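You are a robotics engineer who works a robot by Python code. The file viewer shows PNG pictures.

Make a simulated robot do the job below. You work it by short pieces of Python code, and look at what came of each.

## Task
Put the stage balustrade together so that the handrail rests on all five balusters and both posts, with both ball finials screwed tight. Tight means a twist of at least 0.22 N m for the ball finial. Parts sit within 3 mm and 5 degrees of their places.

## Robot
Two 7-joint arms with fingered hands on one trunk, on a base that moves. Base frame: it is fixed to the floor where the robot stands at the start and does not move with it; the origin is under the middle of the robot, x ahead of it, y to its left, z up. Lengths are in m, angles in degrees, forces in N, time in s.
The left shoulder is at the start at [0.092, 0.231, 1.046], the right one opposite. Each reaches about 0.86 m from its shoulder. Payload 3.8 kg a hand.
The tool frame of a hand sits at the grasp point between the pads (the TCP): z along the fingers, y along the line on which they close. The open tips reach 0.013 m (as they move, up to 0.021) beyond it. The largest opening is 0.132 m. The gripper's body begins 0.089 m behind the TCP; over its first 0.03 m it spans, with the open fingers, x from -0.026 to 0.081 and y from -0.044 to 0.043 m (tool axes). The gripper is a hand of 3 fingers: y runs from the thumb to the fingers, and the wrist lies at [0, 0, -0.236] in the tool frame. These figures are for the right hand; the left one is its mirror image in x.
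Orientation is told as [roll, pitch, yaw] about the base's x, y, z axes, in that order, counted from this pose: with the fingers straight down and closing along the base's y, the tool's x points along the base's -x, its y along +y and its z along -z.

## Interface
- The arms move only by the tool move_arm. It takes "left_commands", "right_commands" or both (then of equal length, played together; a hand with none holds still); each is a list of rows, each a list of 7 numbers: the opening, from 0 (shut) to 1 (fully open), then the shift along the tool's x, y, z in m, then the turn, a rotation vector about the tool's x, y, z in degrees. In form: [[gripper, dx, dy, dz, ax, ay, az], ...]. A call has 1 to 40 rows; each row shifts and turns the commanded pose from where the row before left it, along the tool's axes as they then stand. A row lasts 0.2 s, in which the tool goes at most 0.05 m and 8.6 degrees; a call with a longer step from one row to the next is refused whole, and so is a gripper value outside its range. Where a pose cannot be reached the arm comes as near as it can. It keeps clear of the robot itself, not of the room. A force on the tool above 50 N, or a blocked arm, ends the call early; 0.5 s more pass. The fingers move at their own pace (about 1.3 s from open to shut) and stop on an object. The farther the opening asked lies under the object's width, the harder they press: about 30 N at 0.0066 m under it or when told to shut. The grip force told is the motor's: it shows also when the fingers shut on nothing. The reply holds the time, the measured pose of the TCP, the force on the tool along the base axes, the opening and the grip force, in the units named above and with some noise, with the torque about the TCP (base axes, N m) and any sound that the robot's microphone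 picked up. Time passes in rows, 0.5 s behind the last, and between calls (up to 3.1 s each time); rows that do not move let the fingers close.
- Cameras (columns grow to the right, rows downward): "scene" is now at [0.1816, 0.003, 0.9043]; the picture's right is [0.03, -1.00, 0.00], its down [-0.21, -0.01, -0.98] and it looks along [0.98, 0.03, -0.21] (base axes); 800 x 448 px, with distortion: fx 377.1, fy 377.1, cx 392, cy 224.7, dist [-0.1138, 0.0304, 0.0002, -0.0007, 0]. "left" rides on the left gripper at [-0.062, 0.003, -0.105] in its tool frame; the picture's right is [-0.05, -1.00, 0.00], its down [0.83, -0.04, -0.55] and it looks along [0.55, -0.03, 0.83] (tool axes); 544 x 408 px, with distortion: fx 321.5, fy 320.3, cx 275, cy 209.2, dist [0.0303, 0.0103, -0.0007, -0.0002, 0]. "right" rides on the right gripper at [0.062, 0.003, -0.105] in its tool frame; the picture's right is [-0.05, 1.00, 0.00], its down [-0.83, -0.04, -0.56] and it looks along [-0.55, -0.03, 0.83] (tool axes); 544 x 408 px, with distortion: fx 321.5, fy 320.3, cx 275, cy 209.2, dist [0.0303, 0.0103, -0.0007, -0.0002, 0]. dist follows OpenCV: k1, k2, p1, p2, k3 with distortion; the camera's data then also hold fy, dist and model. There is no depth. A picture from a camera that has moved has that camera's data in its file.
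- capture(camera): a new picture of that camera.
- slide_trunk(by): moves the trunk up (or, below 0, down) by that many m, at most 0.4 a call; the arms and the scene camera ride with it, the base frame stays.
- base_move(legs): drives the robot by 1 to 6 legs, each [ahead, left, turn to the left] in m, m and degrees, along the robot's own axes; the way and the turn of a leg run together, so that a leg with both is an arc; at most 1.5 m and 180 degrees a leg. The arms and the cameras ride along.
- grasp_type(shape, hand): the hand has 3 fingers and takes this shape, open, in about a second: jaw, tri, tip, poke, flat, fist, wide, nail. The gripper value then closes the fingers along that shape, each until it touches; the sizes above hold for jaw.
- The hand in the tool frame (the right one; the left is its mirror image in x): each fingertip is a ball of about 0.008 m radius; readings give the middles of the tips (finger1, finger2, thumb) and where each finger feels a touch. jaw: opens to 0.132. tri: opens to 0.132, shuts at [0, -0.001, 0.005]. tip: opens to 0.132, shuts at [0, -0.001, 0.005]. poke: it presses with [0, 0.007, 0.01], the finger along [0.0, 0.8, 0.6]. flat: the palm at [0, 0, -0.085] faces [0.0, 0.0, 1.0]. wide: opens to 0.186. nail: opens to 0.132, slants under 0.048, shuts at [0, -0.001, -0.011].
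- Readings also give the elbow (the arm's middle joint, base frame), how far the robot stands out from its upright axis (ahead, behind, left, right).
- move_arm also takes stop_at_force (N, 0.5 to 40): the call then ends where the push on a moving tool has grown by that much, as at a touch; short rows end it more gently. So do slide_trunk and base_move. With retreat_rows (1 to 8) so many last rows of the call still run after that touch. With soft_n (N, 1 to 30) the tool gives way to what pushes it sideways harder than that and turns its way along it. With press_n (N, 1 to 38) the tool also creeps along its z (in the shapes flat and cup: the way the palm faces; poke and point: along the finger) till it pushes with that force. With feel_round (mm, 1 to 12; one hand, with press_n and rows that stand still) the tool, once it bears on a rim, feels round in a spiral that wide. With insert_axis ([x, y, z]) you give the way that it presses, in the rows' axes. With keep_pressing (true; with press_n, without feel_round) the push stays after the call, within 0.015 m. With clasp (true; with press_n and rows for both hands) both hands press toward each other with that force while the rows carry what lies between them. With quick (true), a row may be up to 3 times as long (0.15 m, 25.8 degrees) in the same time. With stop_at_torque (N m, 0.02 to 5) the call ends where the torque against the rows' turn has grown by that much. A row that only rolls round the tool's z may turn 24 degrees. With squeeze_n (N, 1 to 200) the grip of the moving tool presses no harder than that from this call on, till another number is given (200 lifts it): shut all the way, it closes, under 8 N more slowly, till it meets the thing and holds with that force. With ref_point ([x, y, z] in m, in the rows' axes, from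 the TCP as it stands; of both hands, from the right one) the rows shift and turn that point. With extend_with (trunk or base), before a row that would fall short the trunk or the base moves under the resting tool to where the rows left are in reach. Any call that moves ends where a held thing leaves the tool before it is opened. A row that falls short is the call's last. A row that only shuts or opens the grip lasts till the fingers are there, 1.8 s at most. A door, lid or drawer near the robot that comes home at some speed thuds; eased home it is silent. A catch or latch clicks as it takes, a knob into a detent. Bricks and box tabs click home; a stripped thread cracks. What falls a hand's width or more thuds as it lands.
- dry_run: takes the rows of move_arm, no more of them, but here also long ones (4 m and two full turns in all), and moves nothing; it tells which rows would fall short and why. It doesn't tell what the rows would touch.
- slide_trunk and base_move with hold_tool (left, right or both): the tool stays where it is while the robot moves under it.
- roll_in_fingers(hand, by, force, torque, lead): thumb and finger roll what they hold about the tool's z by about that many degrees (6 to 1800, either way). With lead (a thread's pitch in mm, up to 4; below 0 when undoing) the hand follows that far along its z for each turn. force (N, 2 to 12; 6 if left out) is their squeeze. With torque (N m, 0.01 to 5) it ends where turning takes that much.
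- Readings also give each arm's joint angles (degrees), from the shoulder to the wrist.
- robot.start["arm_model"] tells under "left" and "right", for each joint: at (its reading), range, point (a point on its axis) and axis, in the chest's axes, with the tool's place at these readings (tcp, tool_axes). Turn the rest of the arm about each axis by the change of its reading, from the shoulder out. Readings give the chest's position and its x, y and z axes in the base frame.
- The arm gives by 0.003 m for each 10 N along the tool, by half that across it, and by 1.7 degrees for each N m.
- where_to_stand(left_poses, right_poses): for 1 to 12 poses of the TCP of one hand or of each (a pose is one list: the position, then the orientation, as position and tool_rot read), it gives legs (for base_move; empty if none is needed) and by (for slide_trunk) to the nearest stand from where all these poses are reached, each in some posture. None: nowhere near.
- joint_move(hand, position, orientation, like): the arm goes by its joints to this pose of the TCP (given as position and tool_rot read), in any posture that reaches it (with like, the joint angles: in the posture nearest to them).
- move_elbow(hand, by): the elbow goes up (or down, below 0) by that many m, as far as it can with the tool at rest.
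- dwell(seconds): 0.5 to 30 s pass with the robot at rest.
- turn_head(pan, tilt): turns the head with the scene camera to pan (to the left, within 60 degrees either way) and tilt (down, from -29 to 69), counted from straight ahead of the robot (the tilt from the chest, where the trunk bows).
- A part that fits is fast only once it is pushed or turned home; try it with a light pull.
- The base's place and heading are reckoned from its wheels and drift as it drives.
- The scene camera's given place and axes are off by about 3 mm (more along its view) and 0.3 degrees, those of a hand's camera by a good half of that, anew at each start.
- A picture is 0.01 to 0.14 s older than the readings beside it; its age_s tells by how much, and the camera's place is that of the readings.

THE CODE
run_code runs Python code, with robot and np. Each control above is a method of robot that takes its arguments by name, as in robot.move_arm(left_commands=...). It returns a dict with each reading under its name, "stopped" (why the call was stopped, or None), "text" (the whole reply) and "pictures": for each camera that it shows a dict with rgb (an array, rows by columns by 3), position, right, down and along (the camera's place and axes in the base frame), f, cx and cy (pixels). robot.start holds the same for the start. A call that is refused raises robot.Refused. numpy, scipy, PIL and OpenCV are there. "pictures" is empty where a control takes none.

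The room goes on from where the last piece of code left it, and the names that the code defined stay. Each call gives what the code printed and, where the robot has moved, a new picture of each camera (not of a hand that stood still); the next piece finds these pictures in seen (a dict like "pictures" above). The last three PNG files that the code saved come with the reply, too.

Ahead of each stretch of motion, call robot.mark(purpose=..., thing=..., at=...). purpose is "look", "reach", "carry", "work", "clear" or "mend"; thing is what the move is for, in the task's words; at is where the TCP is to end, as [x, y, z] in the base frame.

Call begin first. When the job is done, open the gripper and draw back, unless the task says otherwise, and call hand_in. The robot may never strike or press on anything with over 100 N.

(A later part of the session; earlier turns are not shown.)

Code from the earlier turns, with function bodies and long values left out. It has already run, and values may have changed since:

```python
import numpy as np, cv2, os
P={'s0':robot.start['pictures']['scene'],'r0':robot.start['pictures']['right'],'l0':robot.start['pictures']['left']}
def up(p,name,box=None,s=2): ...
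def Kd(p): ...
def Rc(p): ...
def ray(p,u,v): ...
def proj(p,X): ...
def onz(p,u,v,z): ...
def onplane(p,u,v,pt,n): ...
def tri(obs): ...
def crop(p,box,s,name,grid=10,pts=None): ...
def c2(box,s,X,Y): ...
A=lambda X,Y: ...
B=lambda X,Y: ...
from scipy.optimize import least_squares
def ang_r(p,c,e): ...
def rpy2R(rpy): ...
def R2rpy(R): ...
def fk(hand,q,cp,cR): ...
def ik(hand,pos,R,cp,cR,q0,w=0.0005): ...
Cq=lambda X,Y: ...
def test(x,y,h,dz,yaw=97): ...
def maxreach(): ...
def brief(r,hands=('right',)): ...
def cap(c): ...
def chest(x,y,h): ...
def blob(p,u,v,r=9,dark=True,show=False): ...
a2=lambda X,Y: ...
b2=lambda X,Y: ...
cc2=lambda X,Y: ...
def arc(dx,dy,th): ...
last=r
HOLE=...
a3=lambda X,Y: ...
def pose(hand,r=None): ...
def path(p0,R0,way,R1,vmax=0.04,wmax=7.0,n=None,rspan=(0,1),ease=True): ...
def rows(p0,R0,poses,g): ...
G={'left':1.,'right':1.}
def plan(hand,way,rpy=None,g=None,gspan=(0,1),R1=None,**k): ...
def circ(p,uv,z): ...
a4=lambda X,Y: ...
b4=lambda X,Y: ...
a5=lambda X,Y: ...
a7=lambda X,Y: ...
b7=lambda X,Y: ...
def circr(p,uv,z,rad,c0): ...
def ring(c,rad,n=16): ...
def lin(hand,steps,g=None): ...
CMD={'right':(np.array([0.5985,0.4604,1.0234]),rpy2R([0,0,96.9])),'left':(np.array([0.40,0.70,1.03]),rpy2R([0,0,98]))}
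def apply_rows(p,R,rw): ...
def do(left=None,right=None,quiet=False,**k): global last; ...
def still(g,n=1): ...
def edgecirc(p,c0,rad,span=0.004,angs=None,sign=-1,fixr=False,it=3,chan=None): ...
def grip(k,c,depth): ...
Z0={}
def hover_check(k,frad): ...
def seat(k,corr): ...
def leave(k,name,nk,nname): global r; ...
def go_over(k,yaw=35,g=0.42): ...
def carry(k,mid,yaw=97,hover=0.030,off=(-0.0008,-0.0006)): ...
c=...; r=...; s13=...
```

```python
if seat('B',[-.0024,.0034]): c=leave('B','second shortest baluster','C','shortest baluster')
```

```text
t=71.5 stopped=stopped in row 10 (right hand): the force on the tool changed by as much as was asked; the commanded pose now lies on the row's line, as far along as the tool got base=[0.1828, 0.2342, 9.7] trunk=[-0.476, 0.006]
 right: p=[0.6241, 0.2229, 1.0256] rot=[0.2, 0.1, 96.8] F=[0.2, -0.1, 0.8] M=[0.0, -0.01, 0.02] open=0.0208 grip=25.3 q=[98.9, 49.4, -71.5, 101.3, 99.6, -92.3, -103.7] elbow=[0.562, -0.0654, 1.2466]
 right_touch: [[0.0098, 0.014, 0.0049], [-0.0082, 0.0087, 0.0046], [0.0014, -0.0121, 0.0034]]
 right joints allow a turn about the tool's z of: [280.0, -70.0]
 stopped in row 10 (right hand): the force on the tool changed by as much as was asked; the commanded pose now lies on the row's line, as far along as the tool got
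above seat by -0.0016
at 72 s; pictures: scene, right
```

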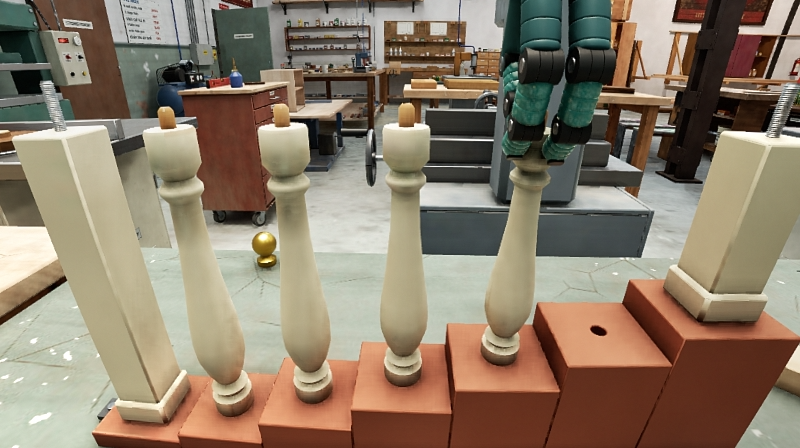

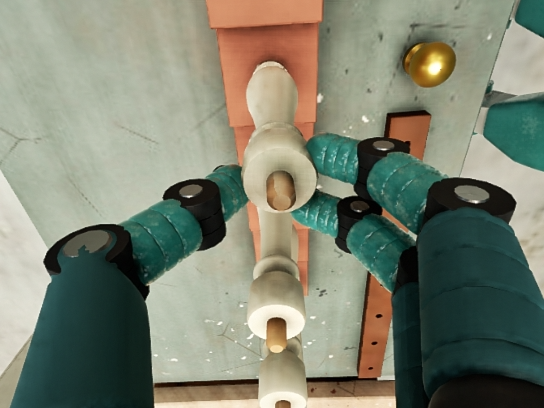

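```python
c=leave('B','second shortest baluster','C','shortest baluster')
```

```text
16 every row is in reach
right fingertips at the last pose, as now bent (base frame): [[0.679, -0.171, 0.981], [0.699, -0.158, 0.981], [0.73, -0.223, 0.982]]
t=76.6 stopped=None base=[0.1828, 0.2342, 9.7] trunk=[-0.476, 0.006]
 right: p=[0.7081, -0.193, 0.9878] rot=[0.0, 0.3, 34.8] F=[0.7, -0.4, 0.2] M=[0.01, 0.01, 0.02] open=0.0545 grip=0.1 q=[78.8, 91.9, -73.1, 83.9, 101.9, -84.6, -105.2] elbow=[0.4181, -0.2643, 1.2445]
 right joints allow a turn about the tool's z of: [280.0, -60.0]
[ 0.7107 -0.1947  0.93  ] 0.025365669320435182 0.00010343725785204736
at 77 s; pictures: scene, right, a.png
```

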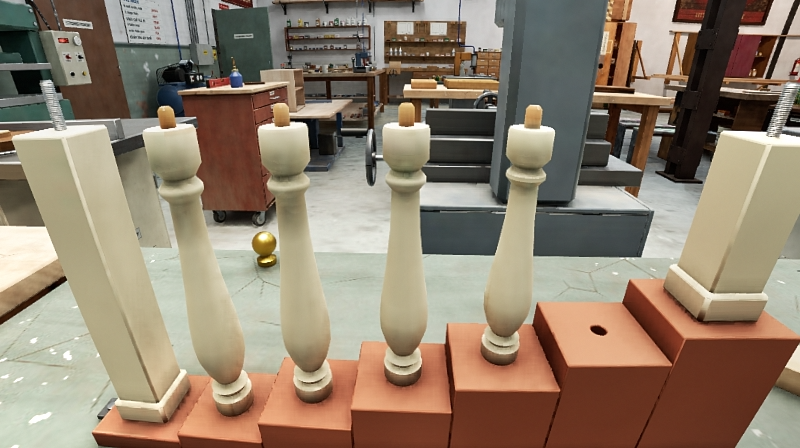

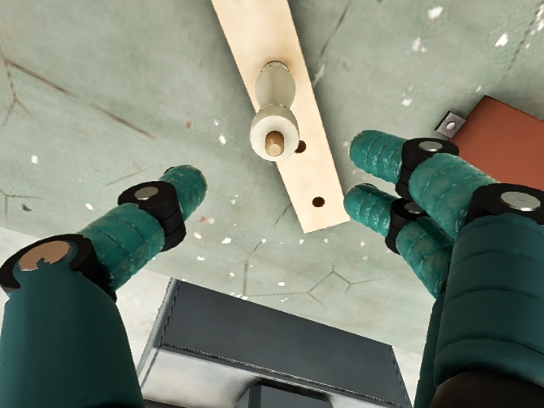

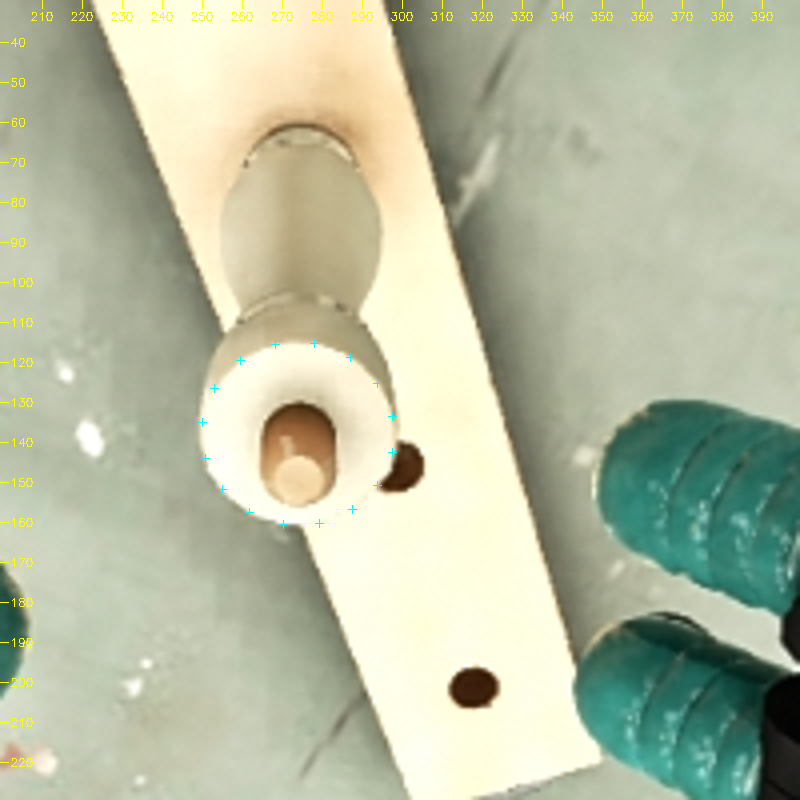

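```python
p,R=CMD['right']; pm,_=pose('right')
t=np.r_[c[:2],c[2]-.003]-R@np.array([0.0,0.001,0]); t[:2]-=0.3*(pm-p)[:2]
r=do(right=rows(p,R,path(p,R,[t],R,vmax=.02),G['right'])+still(0.,3)); print(r['right_fingertips'])
tc=r.get('right_touch',[])
if len(tc)==3 and all(x is not None for x in tc) and r['right_grip_force']>15:
    robot.mark(purpose="carry",thing="shortest baluster",at=[0.637,0.141,1.027])
    rw=carry('C',[(0.735,-0.10,.11),(0.75,0.0,.15),(0.738,0.09,.165),(0.68,0.14,.162)])
    if rw: r=do(right=rw); s14,r14,c=hover_check('C',.014)
```

```text
t=79.9 stopped=None base=[0.1828, 0.2342, 9.7] trunk=[-0.476, 0.006]
 right: p=[0.7118, -0.1955, 0.928] rot=[-0.1, 0.2, 34.8] F=[1.1, 0.2, -0.4] M=[0.0, 0.01, 0.01] open=0.0175 grip=17.4 q=[73.6, 88.7, -76.6, 82.3, 100.8, -76.5, -105.9] elbow=[0.4272, -0.2616, 1.2288]
 left_mean force: [0.21, -0.03, 0.02]
 right_mean force: [0.04, 0.09, 0.35]
 right_touch: [[0.0066, 0.0136, 0.0056], [-0.0078, 0.0174, 0.0043], [-0.0011, -0.0085, 0.0034]]
 right joints allow a turn about the tool's z of: [280.0, -60.0]
[[0.0126, 0.0171, 0.0057], [-0.012, 0.0206, 0.0048], [0.0, -0.0152, 0.0035]]
18 every row is in reach
right fingertips at the last pose, as now bent (base frame): [[0.621, 0.126, 1.053], [0.615, 0.149, 1.053], [0.652, 0.142, 1.054]]
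t=84.0 stopped=None base=[0.1828, 0.2342, 9.7] trunk=[-0.476, 0.006]
 right: p=[0.6375, 0.1401, 1.0588] rot=[0.0, -0.1, 97.0] F=[0.4, -0.1, -0.3] M=[-0.02, -0.02, 0.0] open=0.0172 grip=17.5 q=[98.0, 63.3, -68.6, 105.9, 103.5, -94.8, -112.3] elbow=[0.5333, -0.1411, 1.2626]
 right_touch: [[0.008, 0.013, 0.0043], [-0.0089, 0.0162, 0.0051], [-0.0013, -0.0088, 0.0043]]
 right joints allow a turn about the tool's z of: [290.0, -60.0]
scene foot - hole [-0.0014 -0.003   0.031 ] 0.00025911976011823586
at 84 s; pictures: scene, right, a.png, b.png
```

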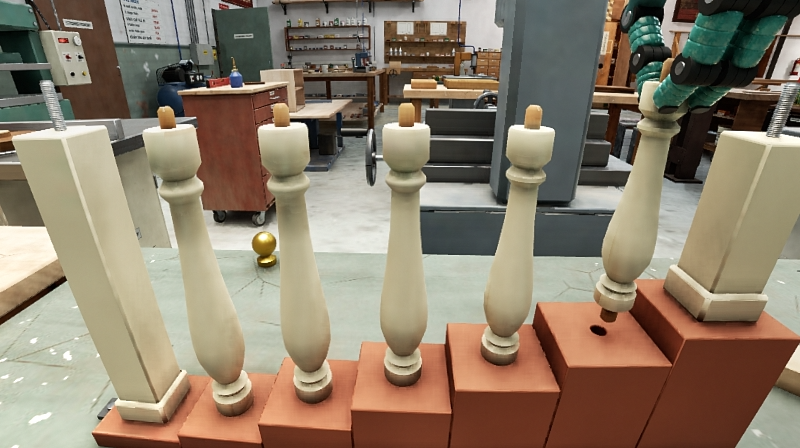

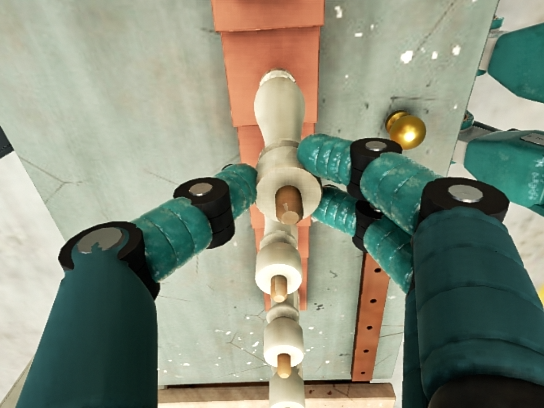

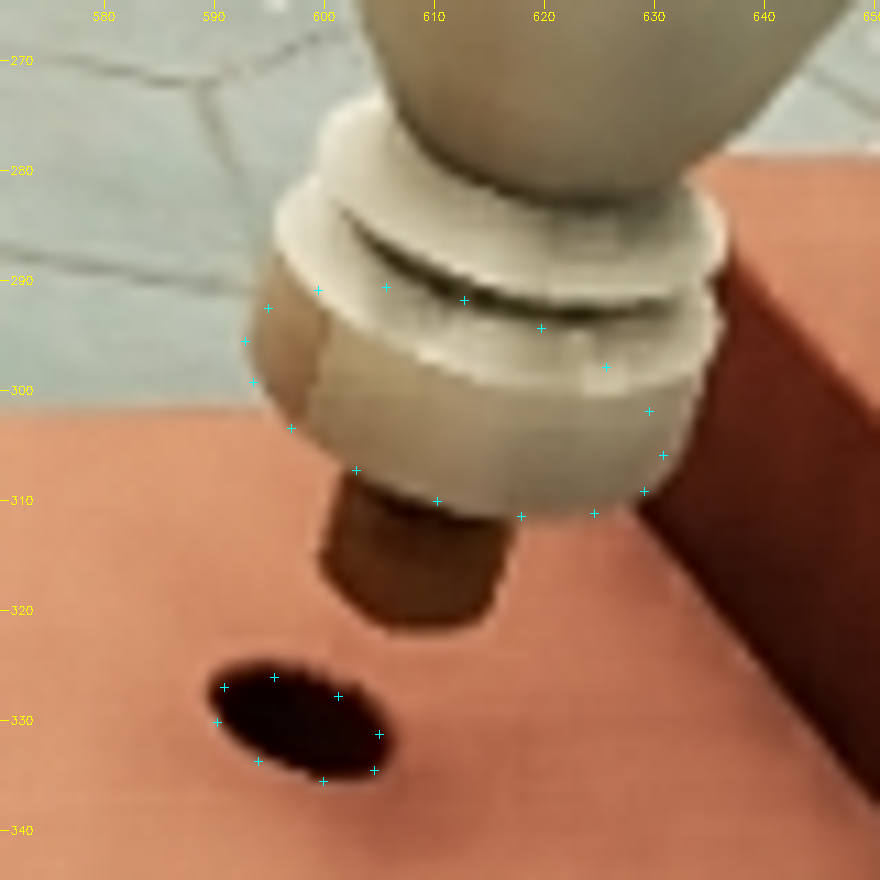

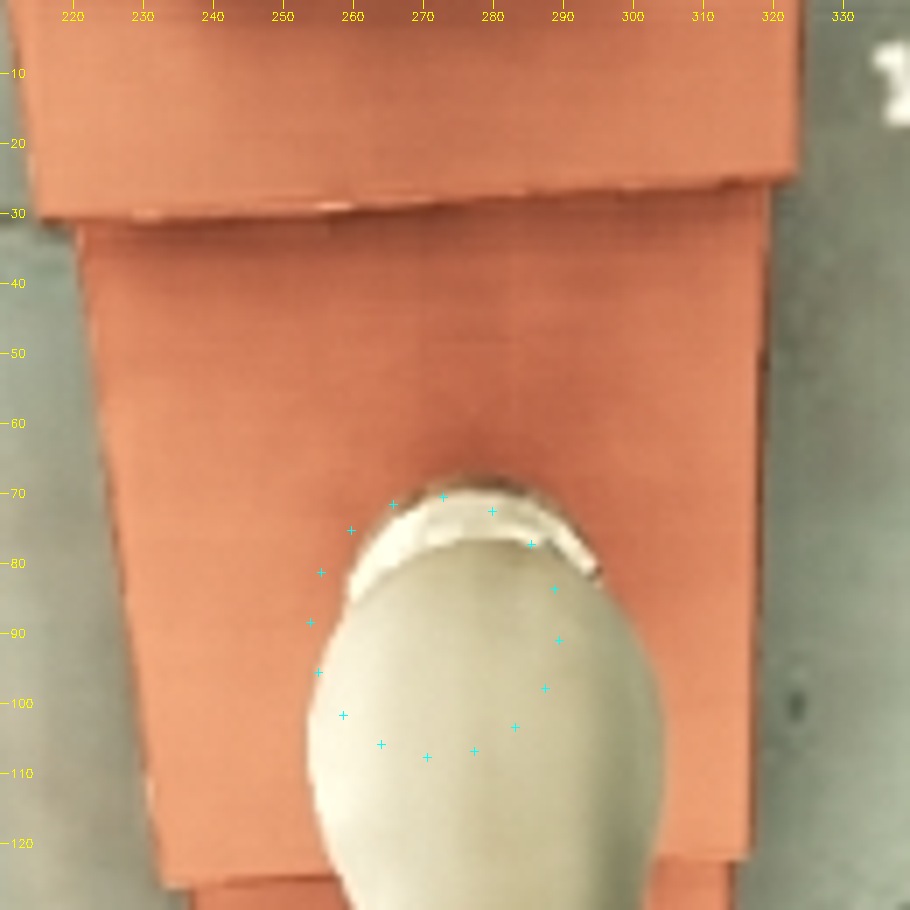

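```python
ok=seat('C',[.0027,.0023]); s15=cap('scene'); l15=cap('left'); crop(s15,(540,280,660,380),8,'a.png',10)
```

```text
t=85.6 stopped=stopped in row 6 (right hand): the force on the tool changed by as much as was asked; the commanded pose now lies on the row's line, as far along as the tool got base=[0.1828, 0.2342, 9.7] trunk=[-0.476, 0.006]
 right: p=[0.6397, 0.1431, 1.0445] rot=[0.0, -0.1, 97.0] F=[-0.5, -0.8, 0.0] M=[0.0, 0.0, -0.02] open=0.0176 grip=24.0 q=[96.5, 62.4, -69.1, 105.8, 102.0, -93.8, -112.1] elbow=[0.5341, -0.1364, 1.2529]
 right_touch: [[0.008, 0.0137, 0.0039], [-0.0096, 0.0176, 0.0052], [-0.0007, -0.0091, 0.0041]]
 right joints allow a turn about the tool's z of: [290.0, -60.0]
 stopped in row 6 (right hand): the force on the tool changed by as much as was asked; the commanded pose now lies on the row's line, as far along as the tool got
above seat by 0.0167
at 86 s; pictures: scene, right, a.png
```

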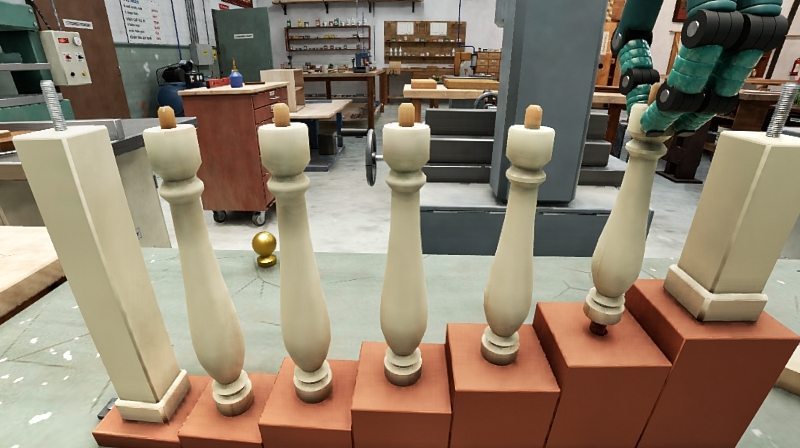

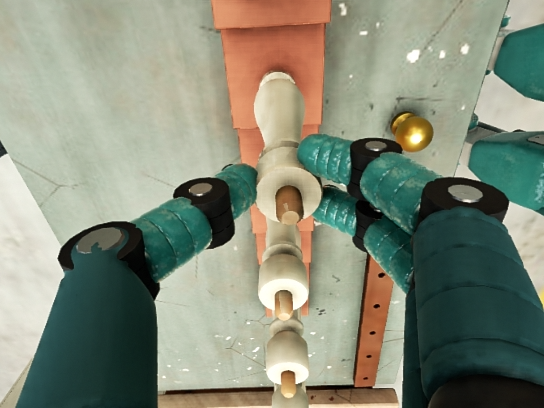

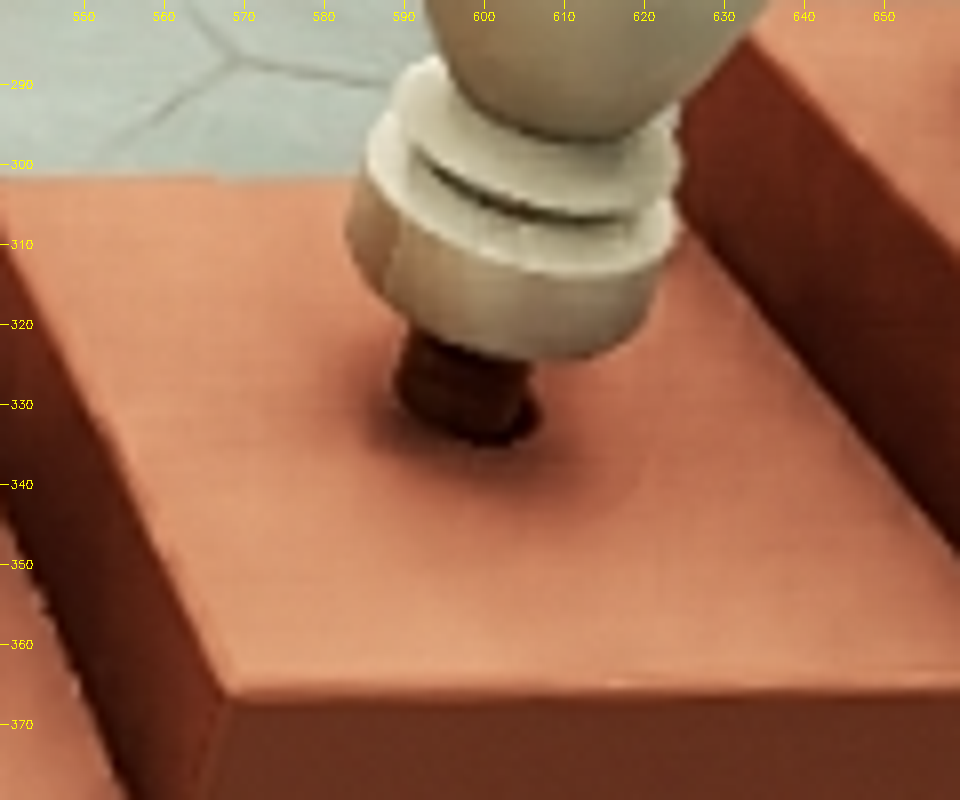

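```python
s16,r16,c=hover_check('C',.0142)
print(onz(s14,*blob(s14,598,330,r=11)[0],.8703)-HOLE['C'], onz(s13,*blob(s13,598,330,r=13)[0],.8703)-HOLE['C'])
g=(255*(s16['rgb']/255.)**.5).astype(np.uint8); crop(g,(580,312,620,345),24,'a.png',10,pts=proj(s16,ring(HOLE['C']+[.0008,-.0004,0],.0063)))
```

```text
scene foot - hole [0.001  0.0007 0.0167] 0.00023553650306948145
[ 0.0008 -0.0007  0.    ] [ 0.0008 -0.0005  0.    ]
at 86 s; pictures: b.png, a.png
```

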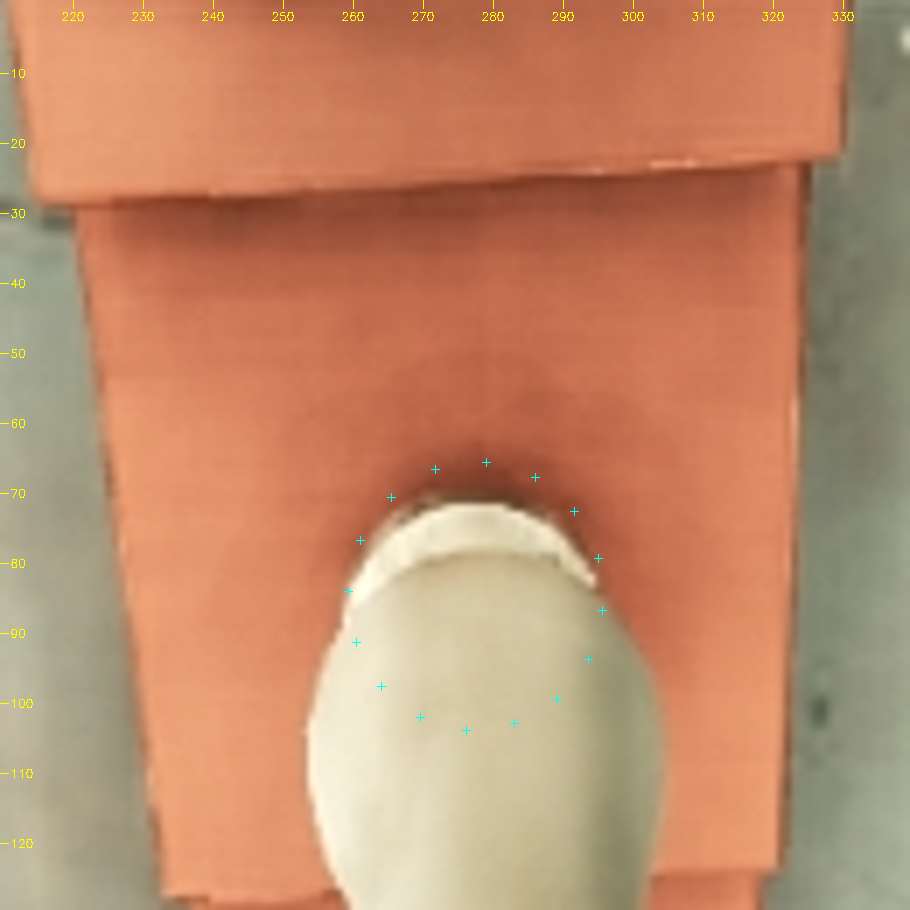

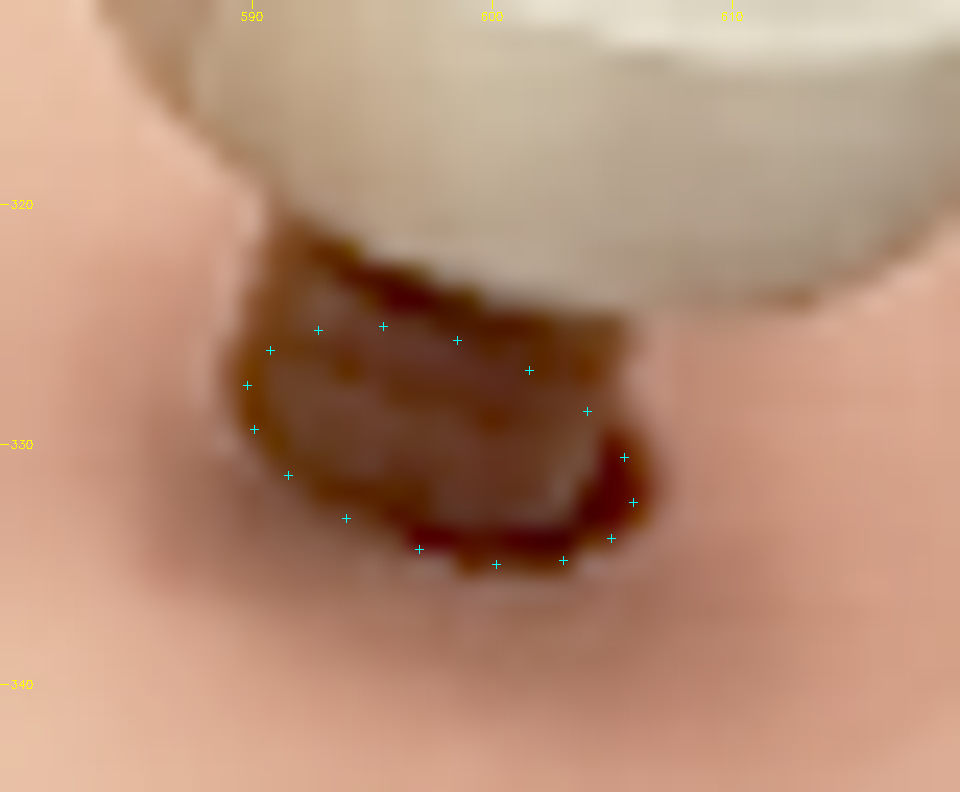

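```python
p,R=CMD['right']; print(p)
st=[[-.0001,-.0008,.001],[-.0001,-.0008,0]]+[[0,0,-.002]]+[[0,0,-.004]]*3+[[0,0,-.003]]*4
rw=[[0.]+[float(x) for x in R.T@np.array(s,float)]+[0,0,0] for s in st]
r=do(right=rw,stop_at_force=6); print('above seat',pose('right')[0][2]-(Z0['C']+HOLE['C'][2]-.7705))
s15=cap('scene'); crop(s15,(540,280,660,380),8,'a.png',10)
```

```text
[0.6391 0.1429 1.0445]
t=88.1 stopped=stopped in row 10 (right hand): the force on the tool changed by as much as was asked; the commanded pose now lies on the row's line, as far along as the tool got base=[0.1828, 0.2342, 9.7] trunk=[-0.476, 0.006]
 right: p=[0.6375, 0.1419, 1.0276] rot=[0.0, 0.3, 97.1] F=[0.9, 1.0, 1.1] M=[-0.02, -0.03, -0.01] open=0.018 grip=25.1 q=[94.8, 62.3, -69.6, 106.9, 100.1, -92.7, -111.6] elbow=[0.5351, -0.1369, 1.2463]
 right_touch: [[0.008, 0.0131, 0.004], [-0.0087, 0.0165, 0.0042], [-0.0011, -0.0087, 0.0044]]
 right joints allow a turn about the tool's z of: [290.0, -60.0]
 stopped in row 10 (right hand): the force on the tool changed by as much as was asked; the commanded pose now lies on the row's line, as far along as the tool got
above seat -0.00019999999999997797
at 88 s; pictures: scene, right, a.png
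```

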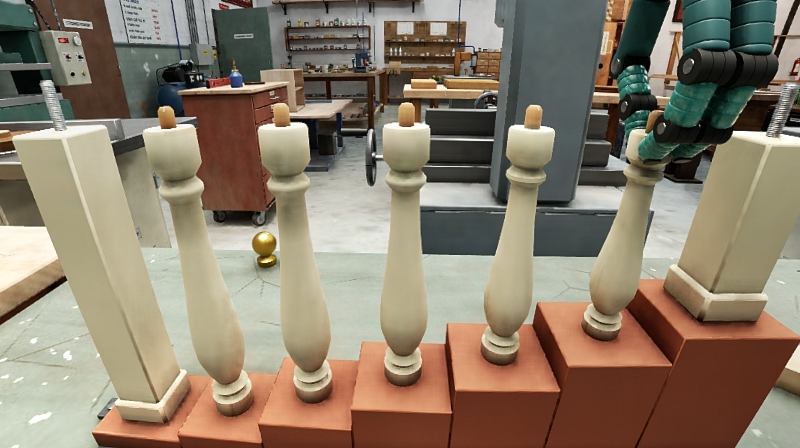

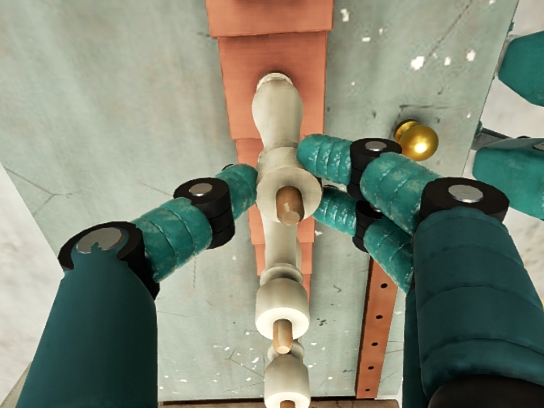

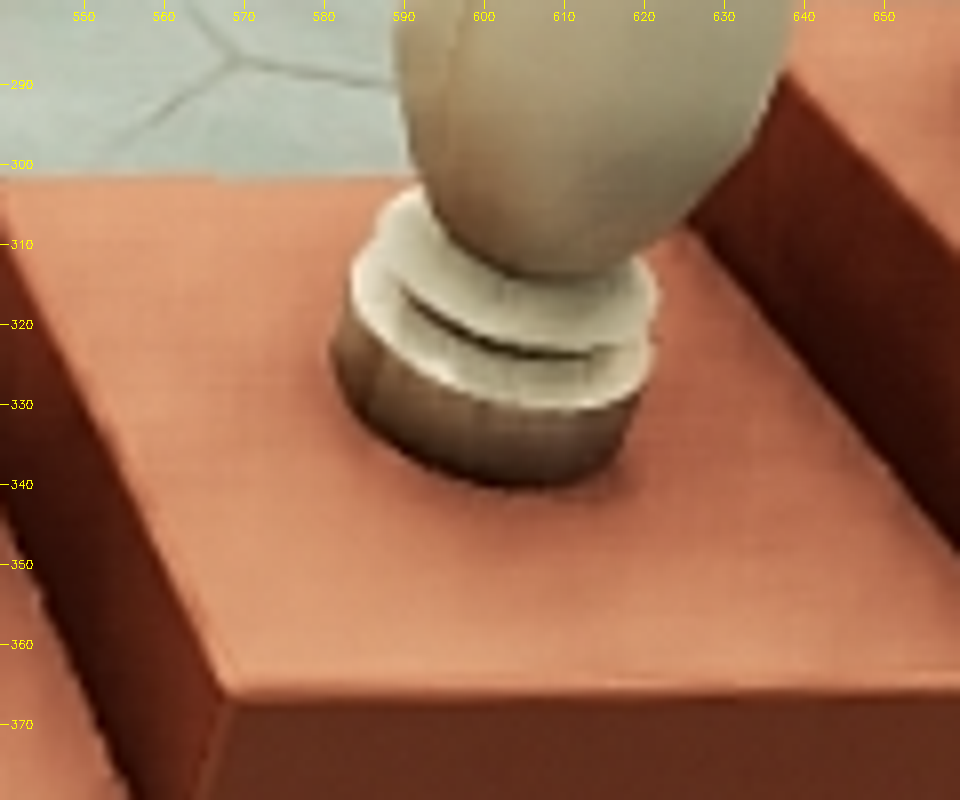

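```python
l15=cap('left')
RC=np.array([0.425,0.5455,0]); ra=np.radians(8.0); rv_=np.array([-np.sin(ra),np.cos(ra),0])
print([onz(l15,*blob(l15,*proj(l15,RC+rv_*d+[0,0,.759])[0],r=9)[0],.759) for d in (.16,.08,0,-.08,-.16)])
PC=HOLE['E']*[1,1,0]; pa=np.radians(6.97); pv=np.array([-np.sin(pa),np.cos(pa),0])
for st in [(0.10,0.39,7.5),(0.12,0.40,7.5)]:
    cp,cR=chest(*st); print(st)
    for h,sg in (('right',-1),('left',1)):
        q=np.array(last[h+'_joint angles'],float)
        for X in (RC+rv_*sg*.205+[0,0,.757],RC+rv_*sg*.205+[0,0,.9],(RC+PC)/2+rv_*sg*.205+[0,0,1.09],PC+pv*sg*.205+[0,0,1.09]):
            q,e,a=ik(h,X,rpy2R([0,0,97.5]),cp,cR,q); pts=fk(h,q,cp,cR)[2]
            print(h,np.round(q),round(e,4),round(a,1),pts[3],round(np.linalg.norm(pts[5]-pts[1]),3))
print(robot.where_to_stand(right_poses=[list(RC-rv_*.205+[0,0,.757])+[0,0,98],list(PC-pv*.205+[0,0,1.09])+[0,0,97]],left_poses=[list(RC+rv_*.205+[0,0,.757])+[0,0,98],list(PC+pv*.205+[0,0,1.09])+[0,0,97]])['text'])
```

```text
[array([0.4029, 0.7053, 0.759 ]), array([0.4138, 0.6259, 0.759 ]), array([0.4248, 0.5467, 0.759 ]), array([0.4356, 0.4675, 0.759 ]), array([0.4467, 0.388 , 0.759 ])]
(0.1, 0.39, 7.5)
right [ 70.  43. -85. 112.  64. -76. -93.] 0.0 0.0 [0.4512 0.0557 1.0783] 0.394
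right [ 83.  50. -74. 123.  82. -86. -89.] 0.0 0.0 [0.466  0.0447 1.161 ] 0.347
right [  93.   71.  -59.  108.  105. -102. -120.] 0.0 0.0 [ 0.4133 -0.0372  1.257 ] 0.412
right [  91.   76.  -61.   84.   99. -103. -150.] 0.0 0.0 [ 0.3969 -0.0573  1.2531] 0.501
left [  82.   76. -111.  118. -109.   48.   65.] 0.0 0.0 [0.2559 0.9144 1.1987] 0.372
left [  96.   91. -103.  129.  -91.   64.   56.] 0.0 0.0 [0.1973 0.9289 1.2676] 0.322
left [118.  69. -90. 109. -65.  86.  61.] 0.0 0.0 [0.2937 0.8484 1.3368] 0.411
left [119.  41. -90.  77. -65.  87.  59.] 0.0 0.0 [0.3853 0.7182 1.3272] 0.522
(0.12, 0.4, 7.5)
right [ 69.  45. -85. 117.  62. -77. -90.] 0.0 0.0 [0.4655 0.0547 1.0739] 0.375
right [ 82.  51. -74. 128.  81. -87. -86.] 0.0 0.0 [0.4821 0.0456 1.1579] 0.325
right [  92.   75.  -57.  113.  107. -102. -118.] 0.0 0.0 [ 0.4214 -0.0413  1.2571] 0.393
right [  89.   80.  -59.   89.  100. -103. -148.] 0.0 0.0 [ 0.4008 -0.0634  1.253 ] 0.484
left [  80.   77. -110.  122. -113.   49.   69.] 0.0 0.0 [0.2692 0.928  1.1959] 0.353
left [  95.   92. -102.  133.  -93.   64.   60.] 0.0 0.0 [0.2089 0.9417 1.2665] 0.3
left [118.  70. -88. 113. -65.  86.  65.] 0.0 0.0 [0.3098 0.8618 1.3367] 0.392
left [119.  42. -88.  83. -65.  87.  63.] 0.0 0.0 [0.4024 0.7335 1.3296] 0.505
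legs: []
by: 0.0
at 88 s; pictures: scene
```

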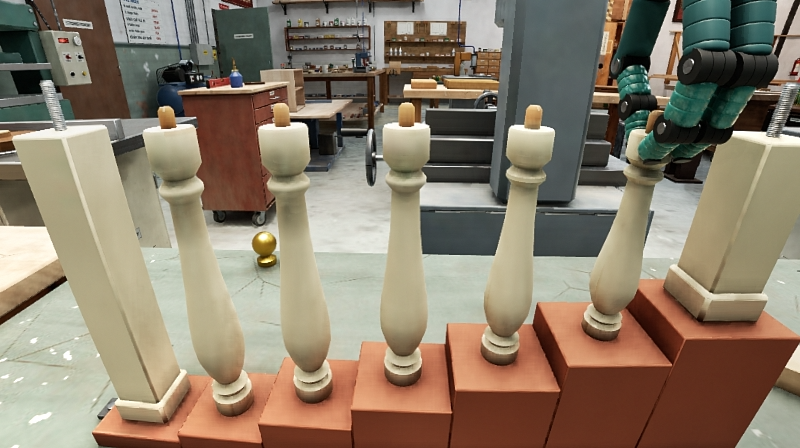

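```python
robot.mark(purpose="clear",thing="shortest baluster",at=[0.55,0.185,1.10])
r=do(right=still(0.42),quiet=True)
p,R=CMD['right']; ps=path(p,R,[p+[0,0,.045],[0.615,0.152,1.098],[0.55,0.185,1.10]],rpy2R([0,0,100]),vmax=.03)
r=do(right=rows(p,R,ps,np.r_[[.42]*3,np.linspace(.42,.53,len(ps)-3)]))
P['s17']=s17=cap('scene'); P['r17']=r17=cap('right')
def basepose(r=None): return np.array((r or last)['robot x, y, heading'],float)
def drive_to(x,y,h,**k):
    global last
    b=basepose(); c_,s_=np.cos(np.radians(b[2])),np.sin(np.radians(b[2])); d=np.array([x,y])-b[:2]
    last=robot.base_move(legs=[arc(c_*d[0]+s_*d[1],-s_*d[0]+c_*d[1],float(h-b[2]))],**k)
    for hd in ('left','right'): CMD[hd]=pose(hd)
    brief(last,('left','right')); return last
robot.mark(purpose="reach",thing="handrail",at=[0.4535,0.3425,0.7575])
r=drive_to(0.10,0.39,7.5)
last=robot.turn_head(pan=-16,tilt=18)
P['s18']=s18=cap('scene'); P['r18']=r18=cap('right'); P['l18']=l18=cap('left')
```

```text
t=91.3 stopped=None base=[0.1828, 0.2342, 9.7] trunk=[-0.476, 0.006]
 right: p=[0.5489, 0.185, 1.1001] rot=[-0.1, 0.4, 99.8] F=[0.4, -0.1, 0.2] M=[0.01, 0.0, -0.01] open=0.0689 grip=0.1 q=[104.4, 58.9, -64.4, 117.1, 110.9, -97.2, -96.6] elbow=[0.5392, -0.1105, 1.29]
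 right joints allow a turn about the tool's z of: [310.0, -80.0]
t=93.8 stopped=None base=[0.0962, 0.3872, 7.5] trunk=[-0.476, 0.005]
 left: p=[0.3405, 0.8433, 1.0303] rot=[-0.3, 0.0, 95.5] F=[1.0, 0.3, 0.1] M=[-0.01, -0.01, -0.03] open=0.1321 grip=0.1 q=[121.7, 116.5, -109.9, 126.6, -76.4, 85.9, 28.7] elbow=[0.0533, 0.9357, 1.2767]
 right: p=[0.465, 0.3231, 1.0998] rot=[0.1, 0.2, 97.4] F=[-0.1, -0.6, -0.1] M=[-0.01, 0.0, 0.0] open=0.069 grip=0.1 q=[104.3, 58.9, -64.4, 117.0, 110.9, -97.2, -96.7] elbow=[0.442, 0.0306, 1.2866]
at 95 s; pictures: scene, right, left
```

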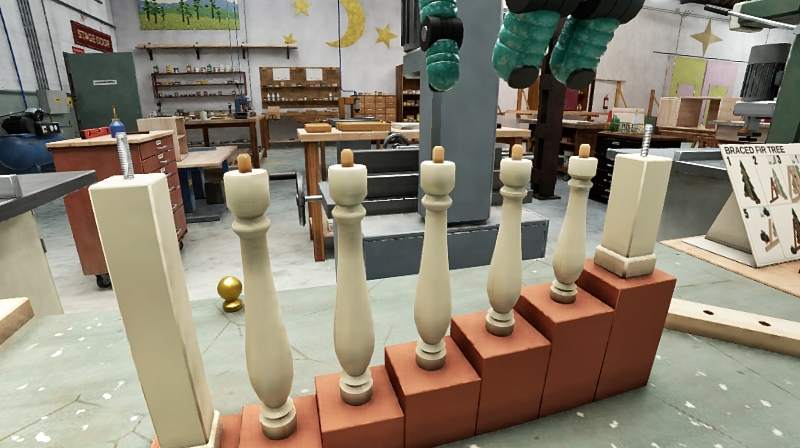

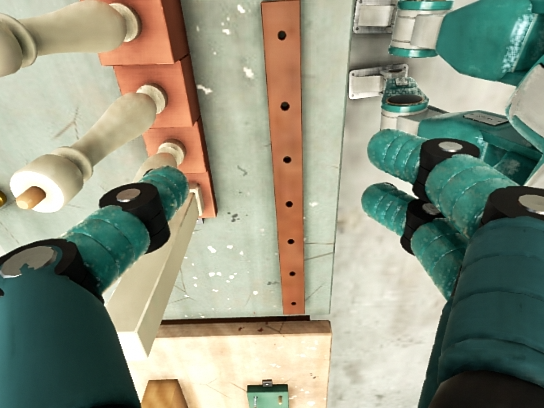

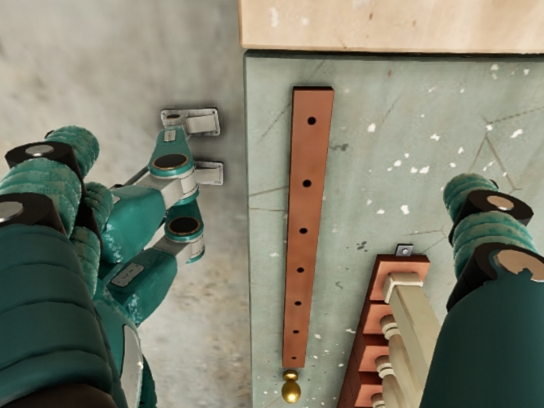

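```python
DS=np.array([-.245,-.16,-.08,0,.08,.16,.245])
hr=[blob(r18,*q,r=n)[0] for q,n in [((282,35),8),((285,106),8),((287,159),7),((289,204),6),((291,241),5),((292,273),5),((293,303),4)]]
hl=[blob(l18,*q,r=n)[0] for q,n in [((295,358),4),((296,332),4),((298,303),5),((300,270),5),((303,231),6),((306,183),7),((311,120),8)]]
for a,b in zip(hr,hl): print(onz(r18,*a,.759),onz(l18,*b,.759),*tri([(r18,*a),(l18,*b)]))
for p_,q in ((r18,(282,35)),(r18,(285,106)),(l18,(311,120)),(l18,(306,183))):
    b,ar=blob(p_,*q,r=9); e=[onz(p_,b[0]+du,b[1]+dv,.759) for du,dv in ((0,0),(1,0),(0,1))]
    print('dia',2*np.sqrt(ar*np.linalg.norm(np.cross(e[1]-e[0],e[2]-e[0]))/np.pi))
crop(s18,(80,115,380,215),5,'a.png',10); crop(s18,(400,115,700,215),5,'b.png',10); crop(P['r17'],(0,0,544,408),2,'c.png',20)
```

```text
[0.4588 0.3005 0.759 ] [0.4583 0.3026 0.759 ] [0.4588 0.3006 0.7577] [array([ 0., -0.]), array([ 0., -0.])]
[0.4472 0.3847 0.759 ] [0.4471 0.387  0.759 ] [0.4473 0.3851 0.7576] [array([-0.2,  0. ]), array([-0.1,  0. ])]
[0.4365 0.4637 0.759 ] [0.4361 0.4662 0.759 ] [0.4365 0.4644 0.7575] [array([-0.1,  0. ]), array([-0.,  0.])]
[0.4255 0.5428 0.759 ] [0.4253 0.5457 0.759 ] [0.4255 0.544  0.7572] [array([-0.1,  0. ]), array([-0.1,  0. ])]
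[0.4147 0.6216 0.759 ] [0.4144 0.6247 0.759 ] [0.4147 0.6232 0.7571] [array([-0.1,  0. ]), array([-0.1,  0. ])]
[0.4038 0.7008 0.759 ] [0.4036 0.7039 0.759 ] [0.4037 0.7028 0.757 ] [array([-0.1,  0. ]), array([-0.2,  0. ])]
[0.3923 0.7849 0.759 ] [0.392 0.788 0.759] [0.3921 0.7873 0.757 ] [array([-0.1,  0. ]), array([-0.1,  0. ])]
dia 0.009992619118791384
dia 0.011676956326464108
dia 0.00968999628255662
dia 0.011348246031793473
at 95 s; pictures: a.png, b.png, c.png
```

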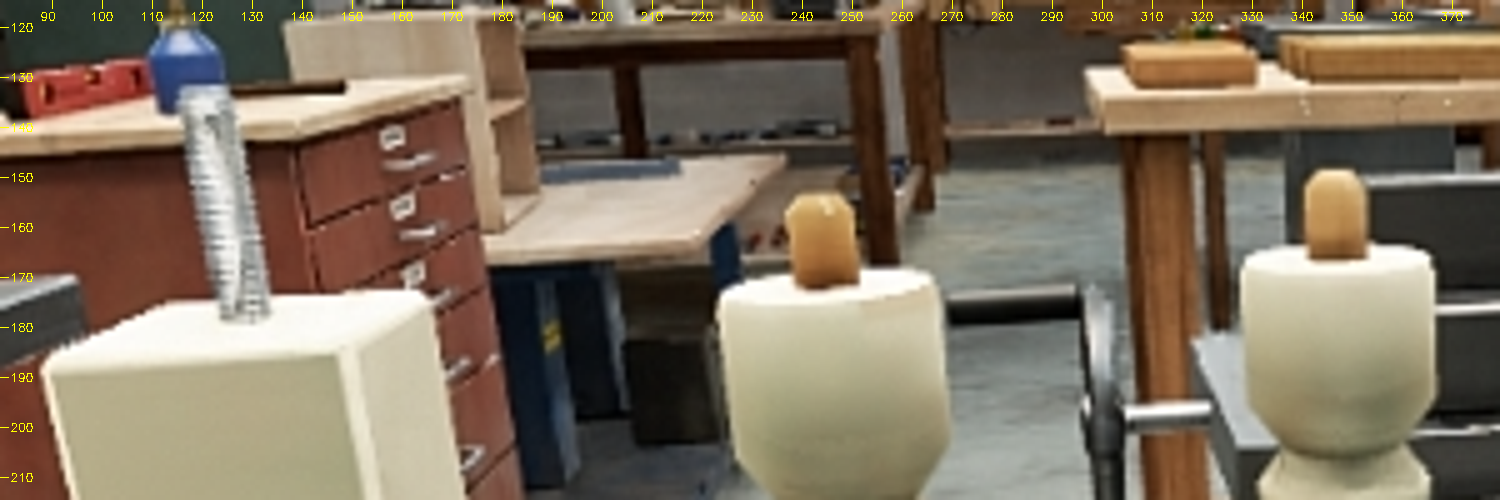

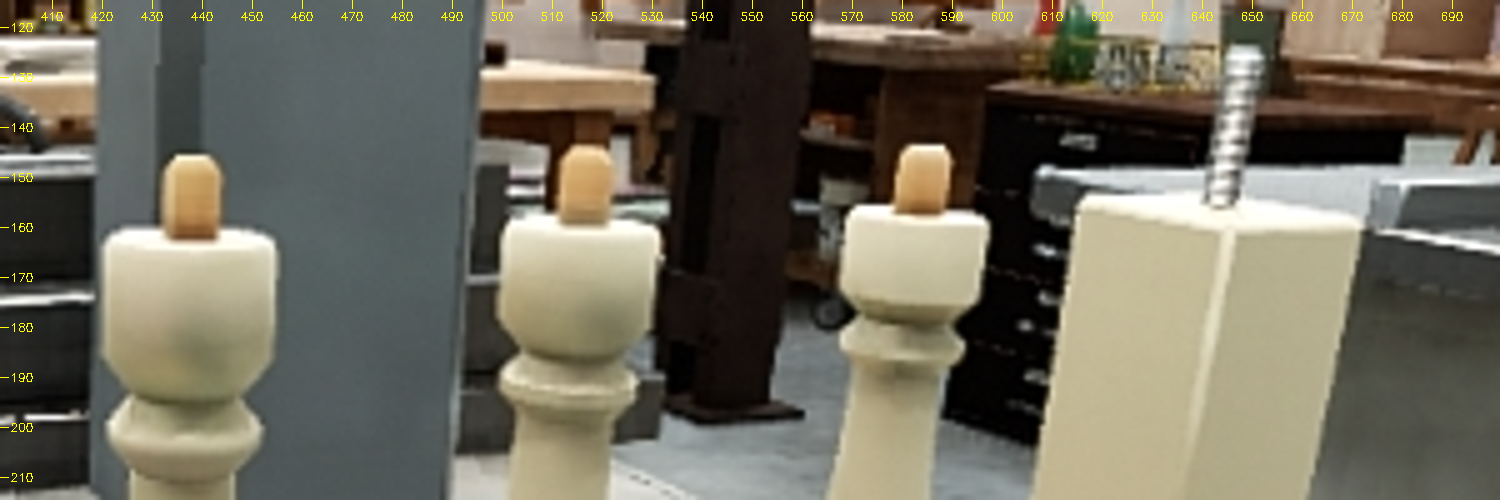

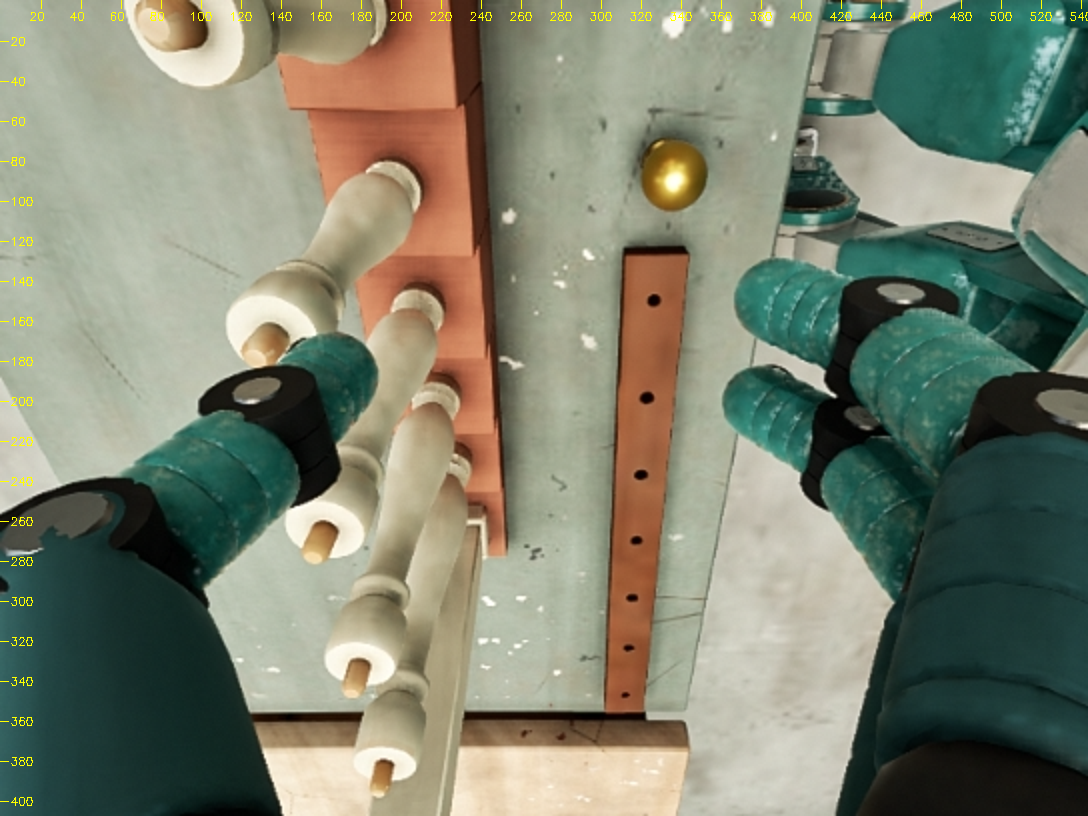

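```python
RC=np.array([0.4255,0.544,0]); ra=np.radians(7.8); rv_=np.array([-np.sin(ra),np.cos(ra),0])
GR={'right':RC-rv_*.207,'left':RC+rv_*.207}
Rr=rpy2R([0,0,97.8])
def both(wl,wr,Rl,Rr,gl,gr,n=None,**k):
    if n is None: n=max(len(path(*CMD['left'],wl,Rl,**k)),len(path(*CMD['right'],wr,Rr,**k)))
    o=[]
    for h,w,R1,g in (('left',wl,Rl,gl),('right',wr,Rr,gr)):
        f=np.clip(np.arange(1,n+1)/n/.7,0,1)
        o.append(rows(*CMD[h],path(*CMD[h],w,R1,n=n,**k),G[h]+(g-G[h])*f))
    return o
robot.mark(purpose="reach",thing="handrail",at=list(GR['right']+[0,0,.756]))
L_,R_=both([GR['left']+[-.01,.015,.88],GR['left']+[0,0,.785]],[GR['right']+[0,0,.785]],Rr,Rr,.53,.53)
t=robot.dry_run(left_commands=L_,right_commands=R_)['text']; print(len(L_),t)
if t.startswith('every'):
    r=do(left=L_,right=R_); r19=cap('right'); l19=cap('left')
```

```text
11 every row is in reach
left fingertips at the last pose, as now bent (base frame): [[0.322, 0.75, 0.78], [0.325, 0.727, 0.78], [0.471, 0.759, 0.781]]
right fingertips at the last pose, as now bent (base frame): [[0.415, 0.321, 0.78], [0.41, 0.344, 0.78], [0.498, 0.344, 0.781]]
t=97.6 stopped=None base=[0.0961, 0.3874, 7.5] trunk=[-0.476, 0.005]
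 left: p=[0.3978, 0.7483, 0.7848] rot=[0.1, 0.1, 97.9] F=[0.0, 0.6, -1.1] M=[-0.03, 0.02, -0.01] open=0.0689 grip=0.1 q=[92.9, 76.2, -122.0, 119.1, -103.7, 44.5, 64.5] elbow=[0.2618, 0.9018, 1.2368]
 right: p=[0.4521, 0.3381, 0.785] rot=[0.2, -0.1, 98.0] F=[0.1, -0.2, 0.1] M=[0.06, -0.02, 0.04] open=0.0691 grip=0.1 q=[75.4, 44.6, -87.1, 114.4, 69.1, -74.3, -92.0] elbow=[0.4569, 0.054, 1.1108]
 left joints allow a turn about the tool's z of: [240.0, -110.0]
 right joints allow a turn about the tool's z of: [290.0, -80.0]
at 98 s; pictures: scene, right, left
```

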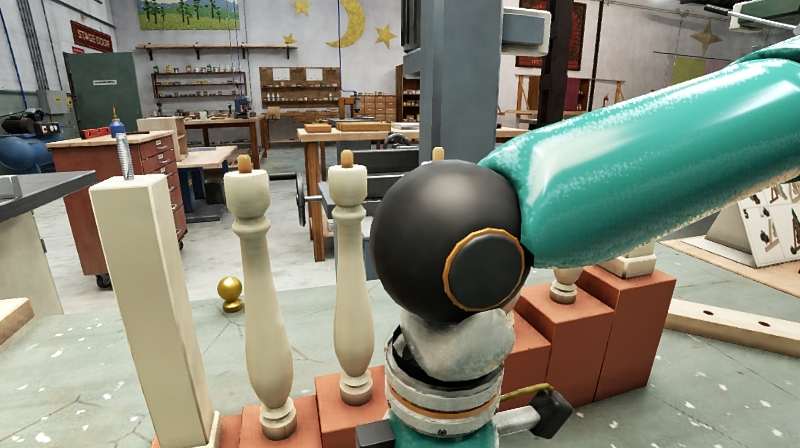

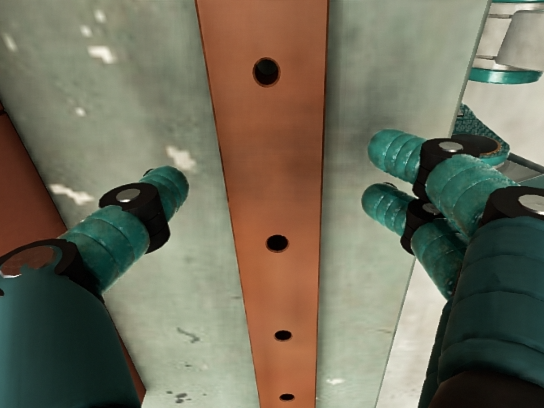

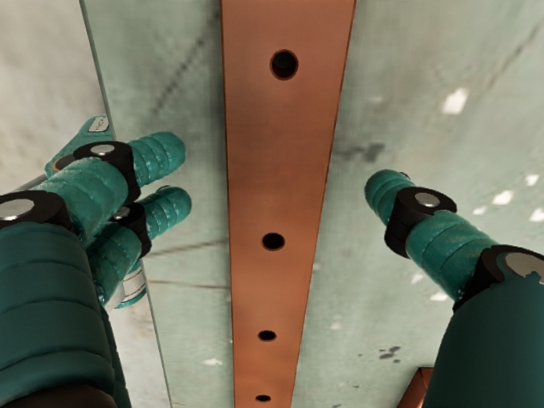

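```python
def railfit(p,uvs,ds,z0=.757):
    pts=[blob(p,*q,r=n)[0] for q,n in uvs]
    def f(x):
        X=np.array([[x[0]-np.sin(x[3])*d,x[1]+np.cos(x[3])*d,x[2]] for d in ds]); return (proj(p,X)-pts).ravel()
    s=least_squares(f,[RC[0],RC[1],z0,ra]); print(s.x[:3],np.degrees(s.x[3]),np.round(s.fun,1)); return s.x
xr=railfit(r19,[((266,72),20),((277,243),16),((283,335),12),((287,397),9)],DS[:4])
xl=railfit(l19,[((284,65),20),((273,241),16),((267,335),12),((263,398),9)],DS[::-1][:4])
for h,x,p_,q in (('right',xr,r19,(266,72)),('left',xl,l19,(284,65))):
    c=onz(p_,*q,x[2]); pm,Rm=pose(h)
    cc=edgecirc(p_,c,.0048,.0012,sign=1); print(h,'hole',cc,'in tool',Rm.T@(cc[0]-pm), 'meas-cmd',pm-CMD[h][0])
print('width',np.linalg.norm(onz(r19,205,72,xr[2])-onz(r19,326,68,xr[2])))
crop(r19,(190,20,340,130),7,'a.png',10); crop(l19,(210,20,360,130),7,'b.png',10)
```

```text
[0.4254 0.5433 0.7584] 7.982183089764299 [ 0.   0.1 -0.  -0.2 -0.  -0.   0.   0.2]
[0.4267 0.5449 0.7581] 7.769387102593899 [ 0.   0.  -0.1 -0.1  0.1  0.  -0.   0.1]
right hole (array([0.4593, 0.3008, 0.7584]), np.float64(0.005299003703301778), np.float64(0.00010280721957255405)) in tool [ 0.038  -0.002   0.0265] meas-cmd [-0.0015 -0.0008  0.    ]
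left hole (array([0.3935, 0.7875, 0.7581]), np.float64(0.005323162026973594), np.float64(4.8171108032954744e-05)) in tool [-0.0394 -0.0012  0.0266] meas-cmd [ 0.0004 -0.0008 -0.0002]
width 0.04620387016844617
at 98 s; pictures: a.png, b.png
```

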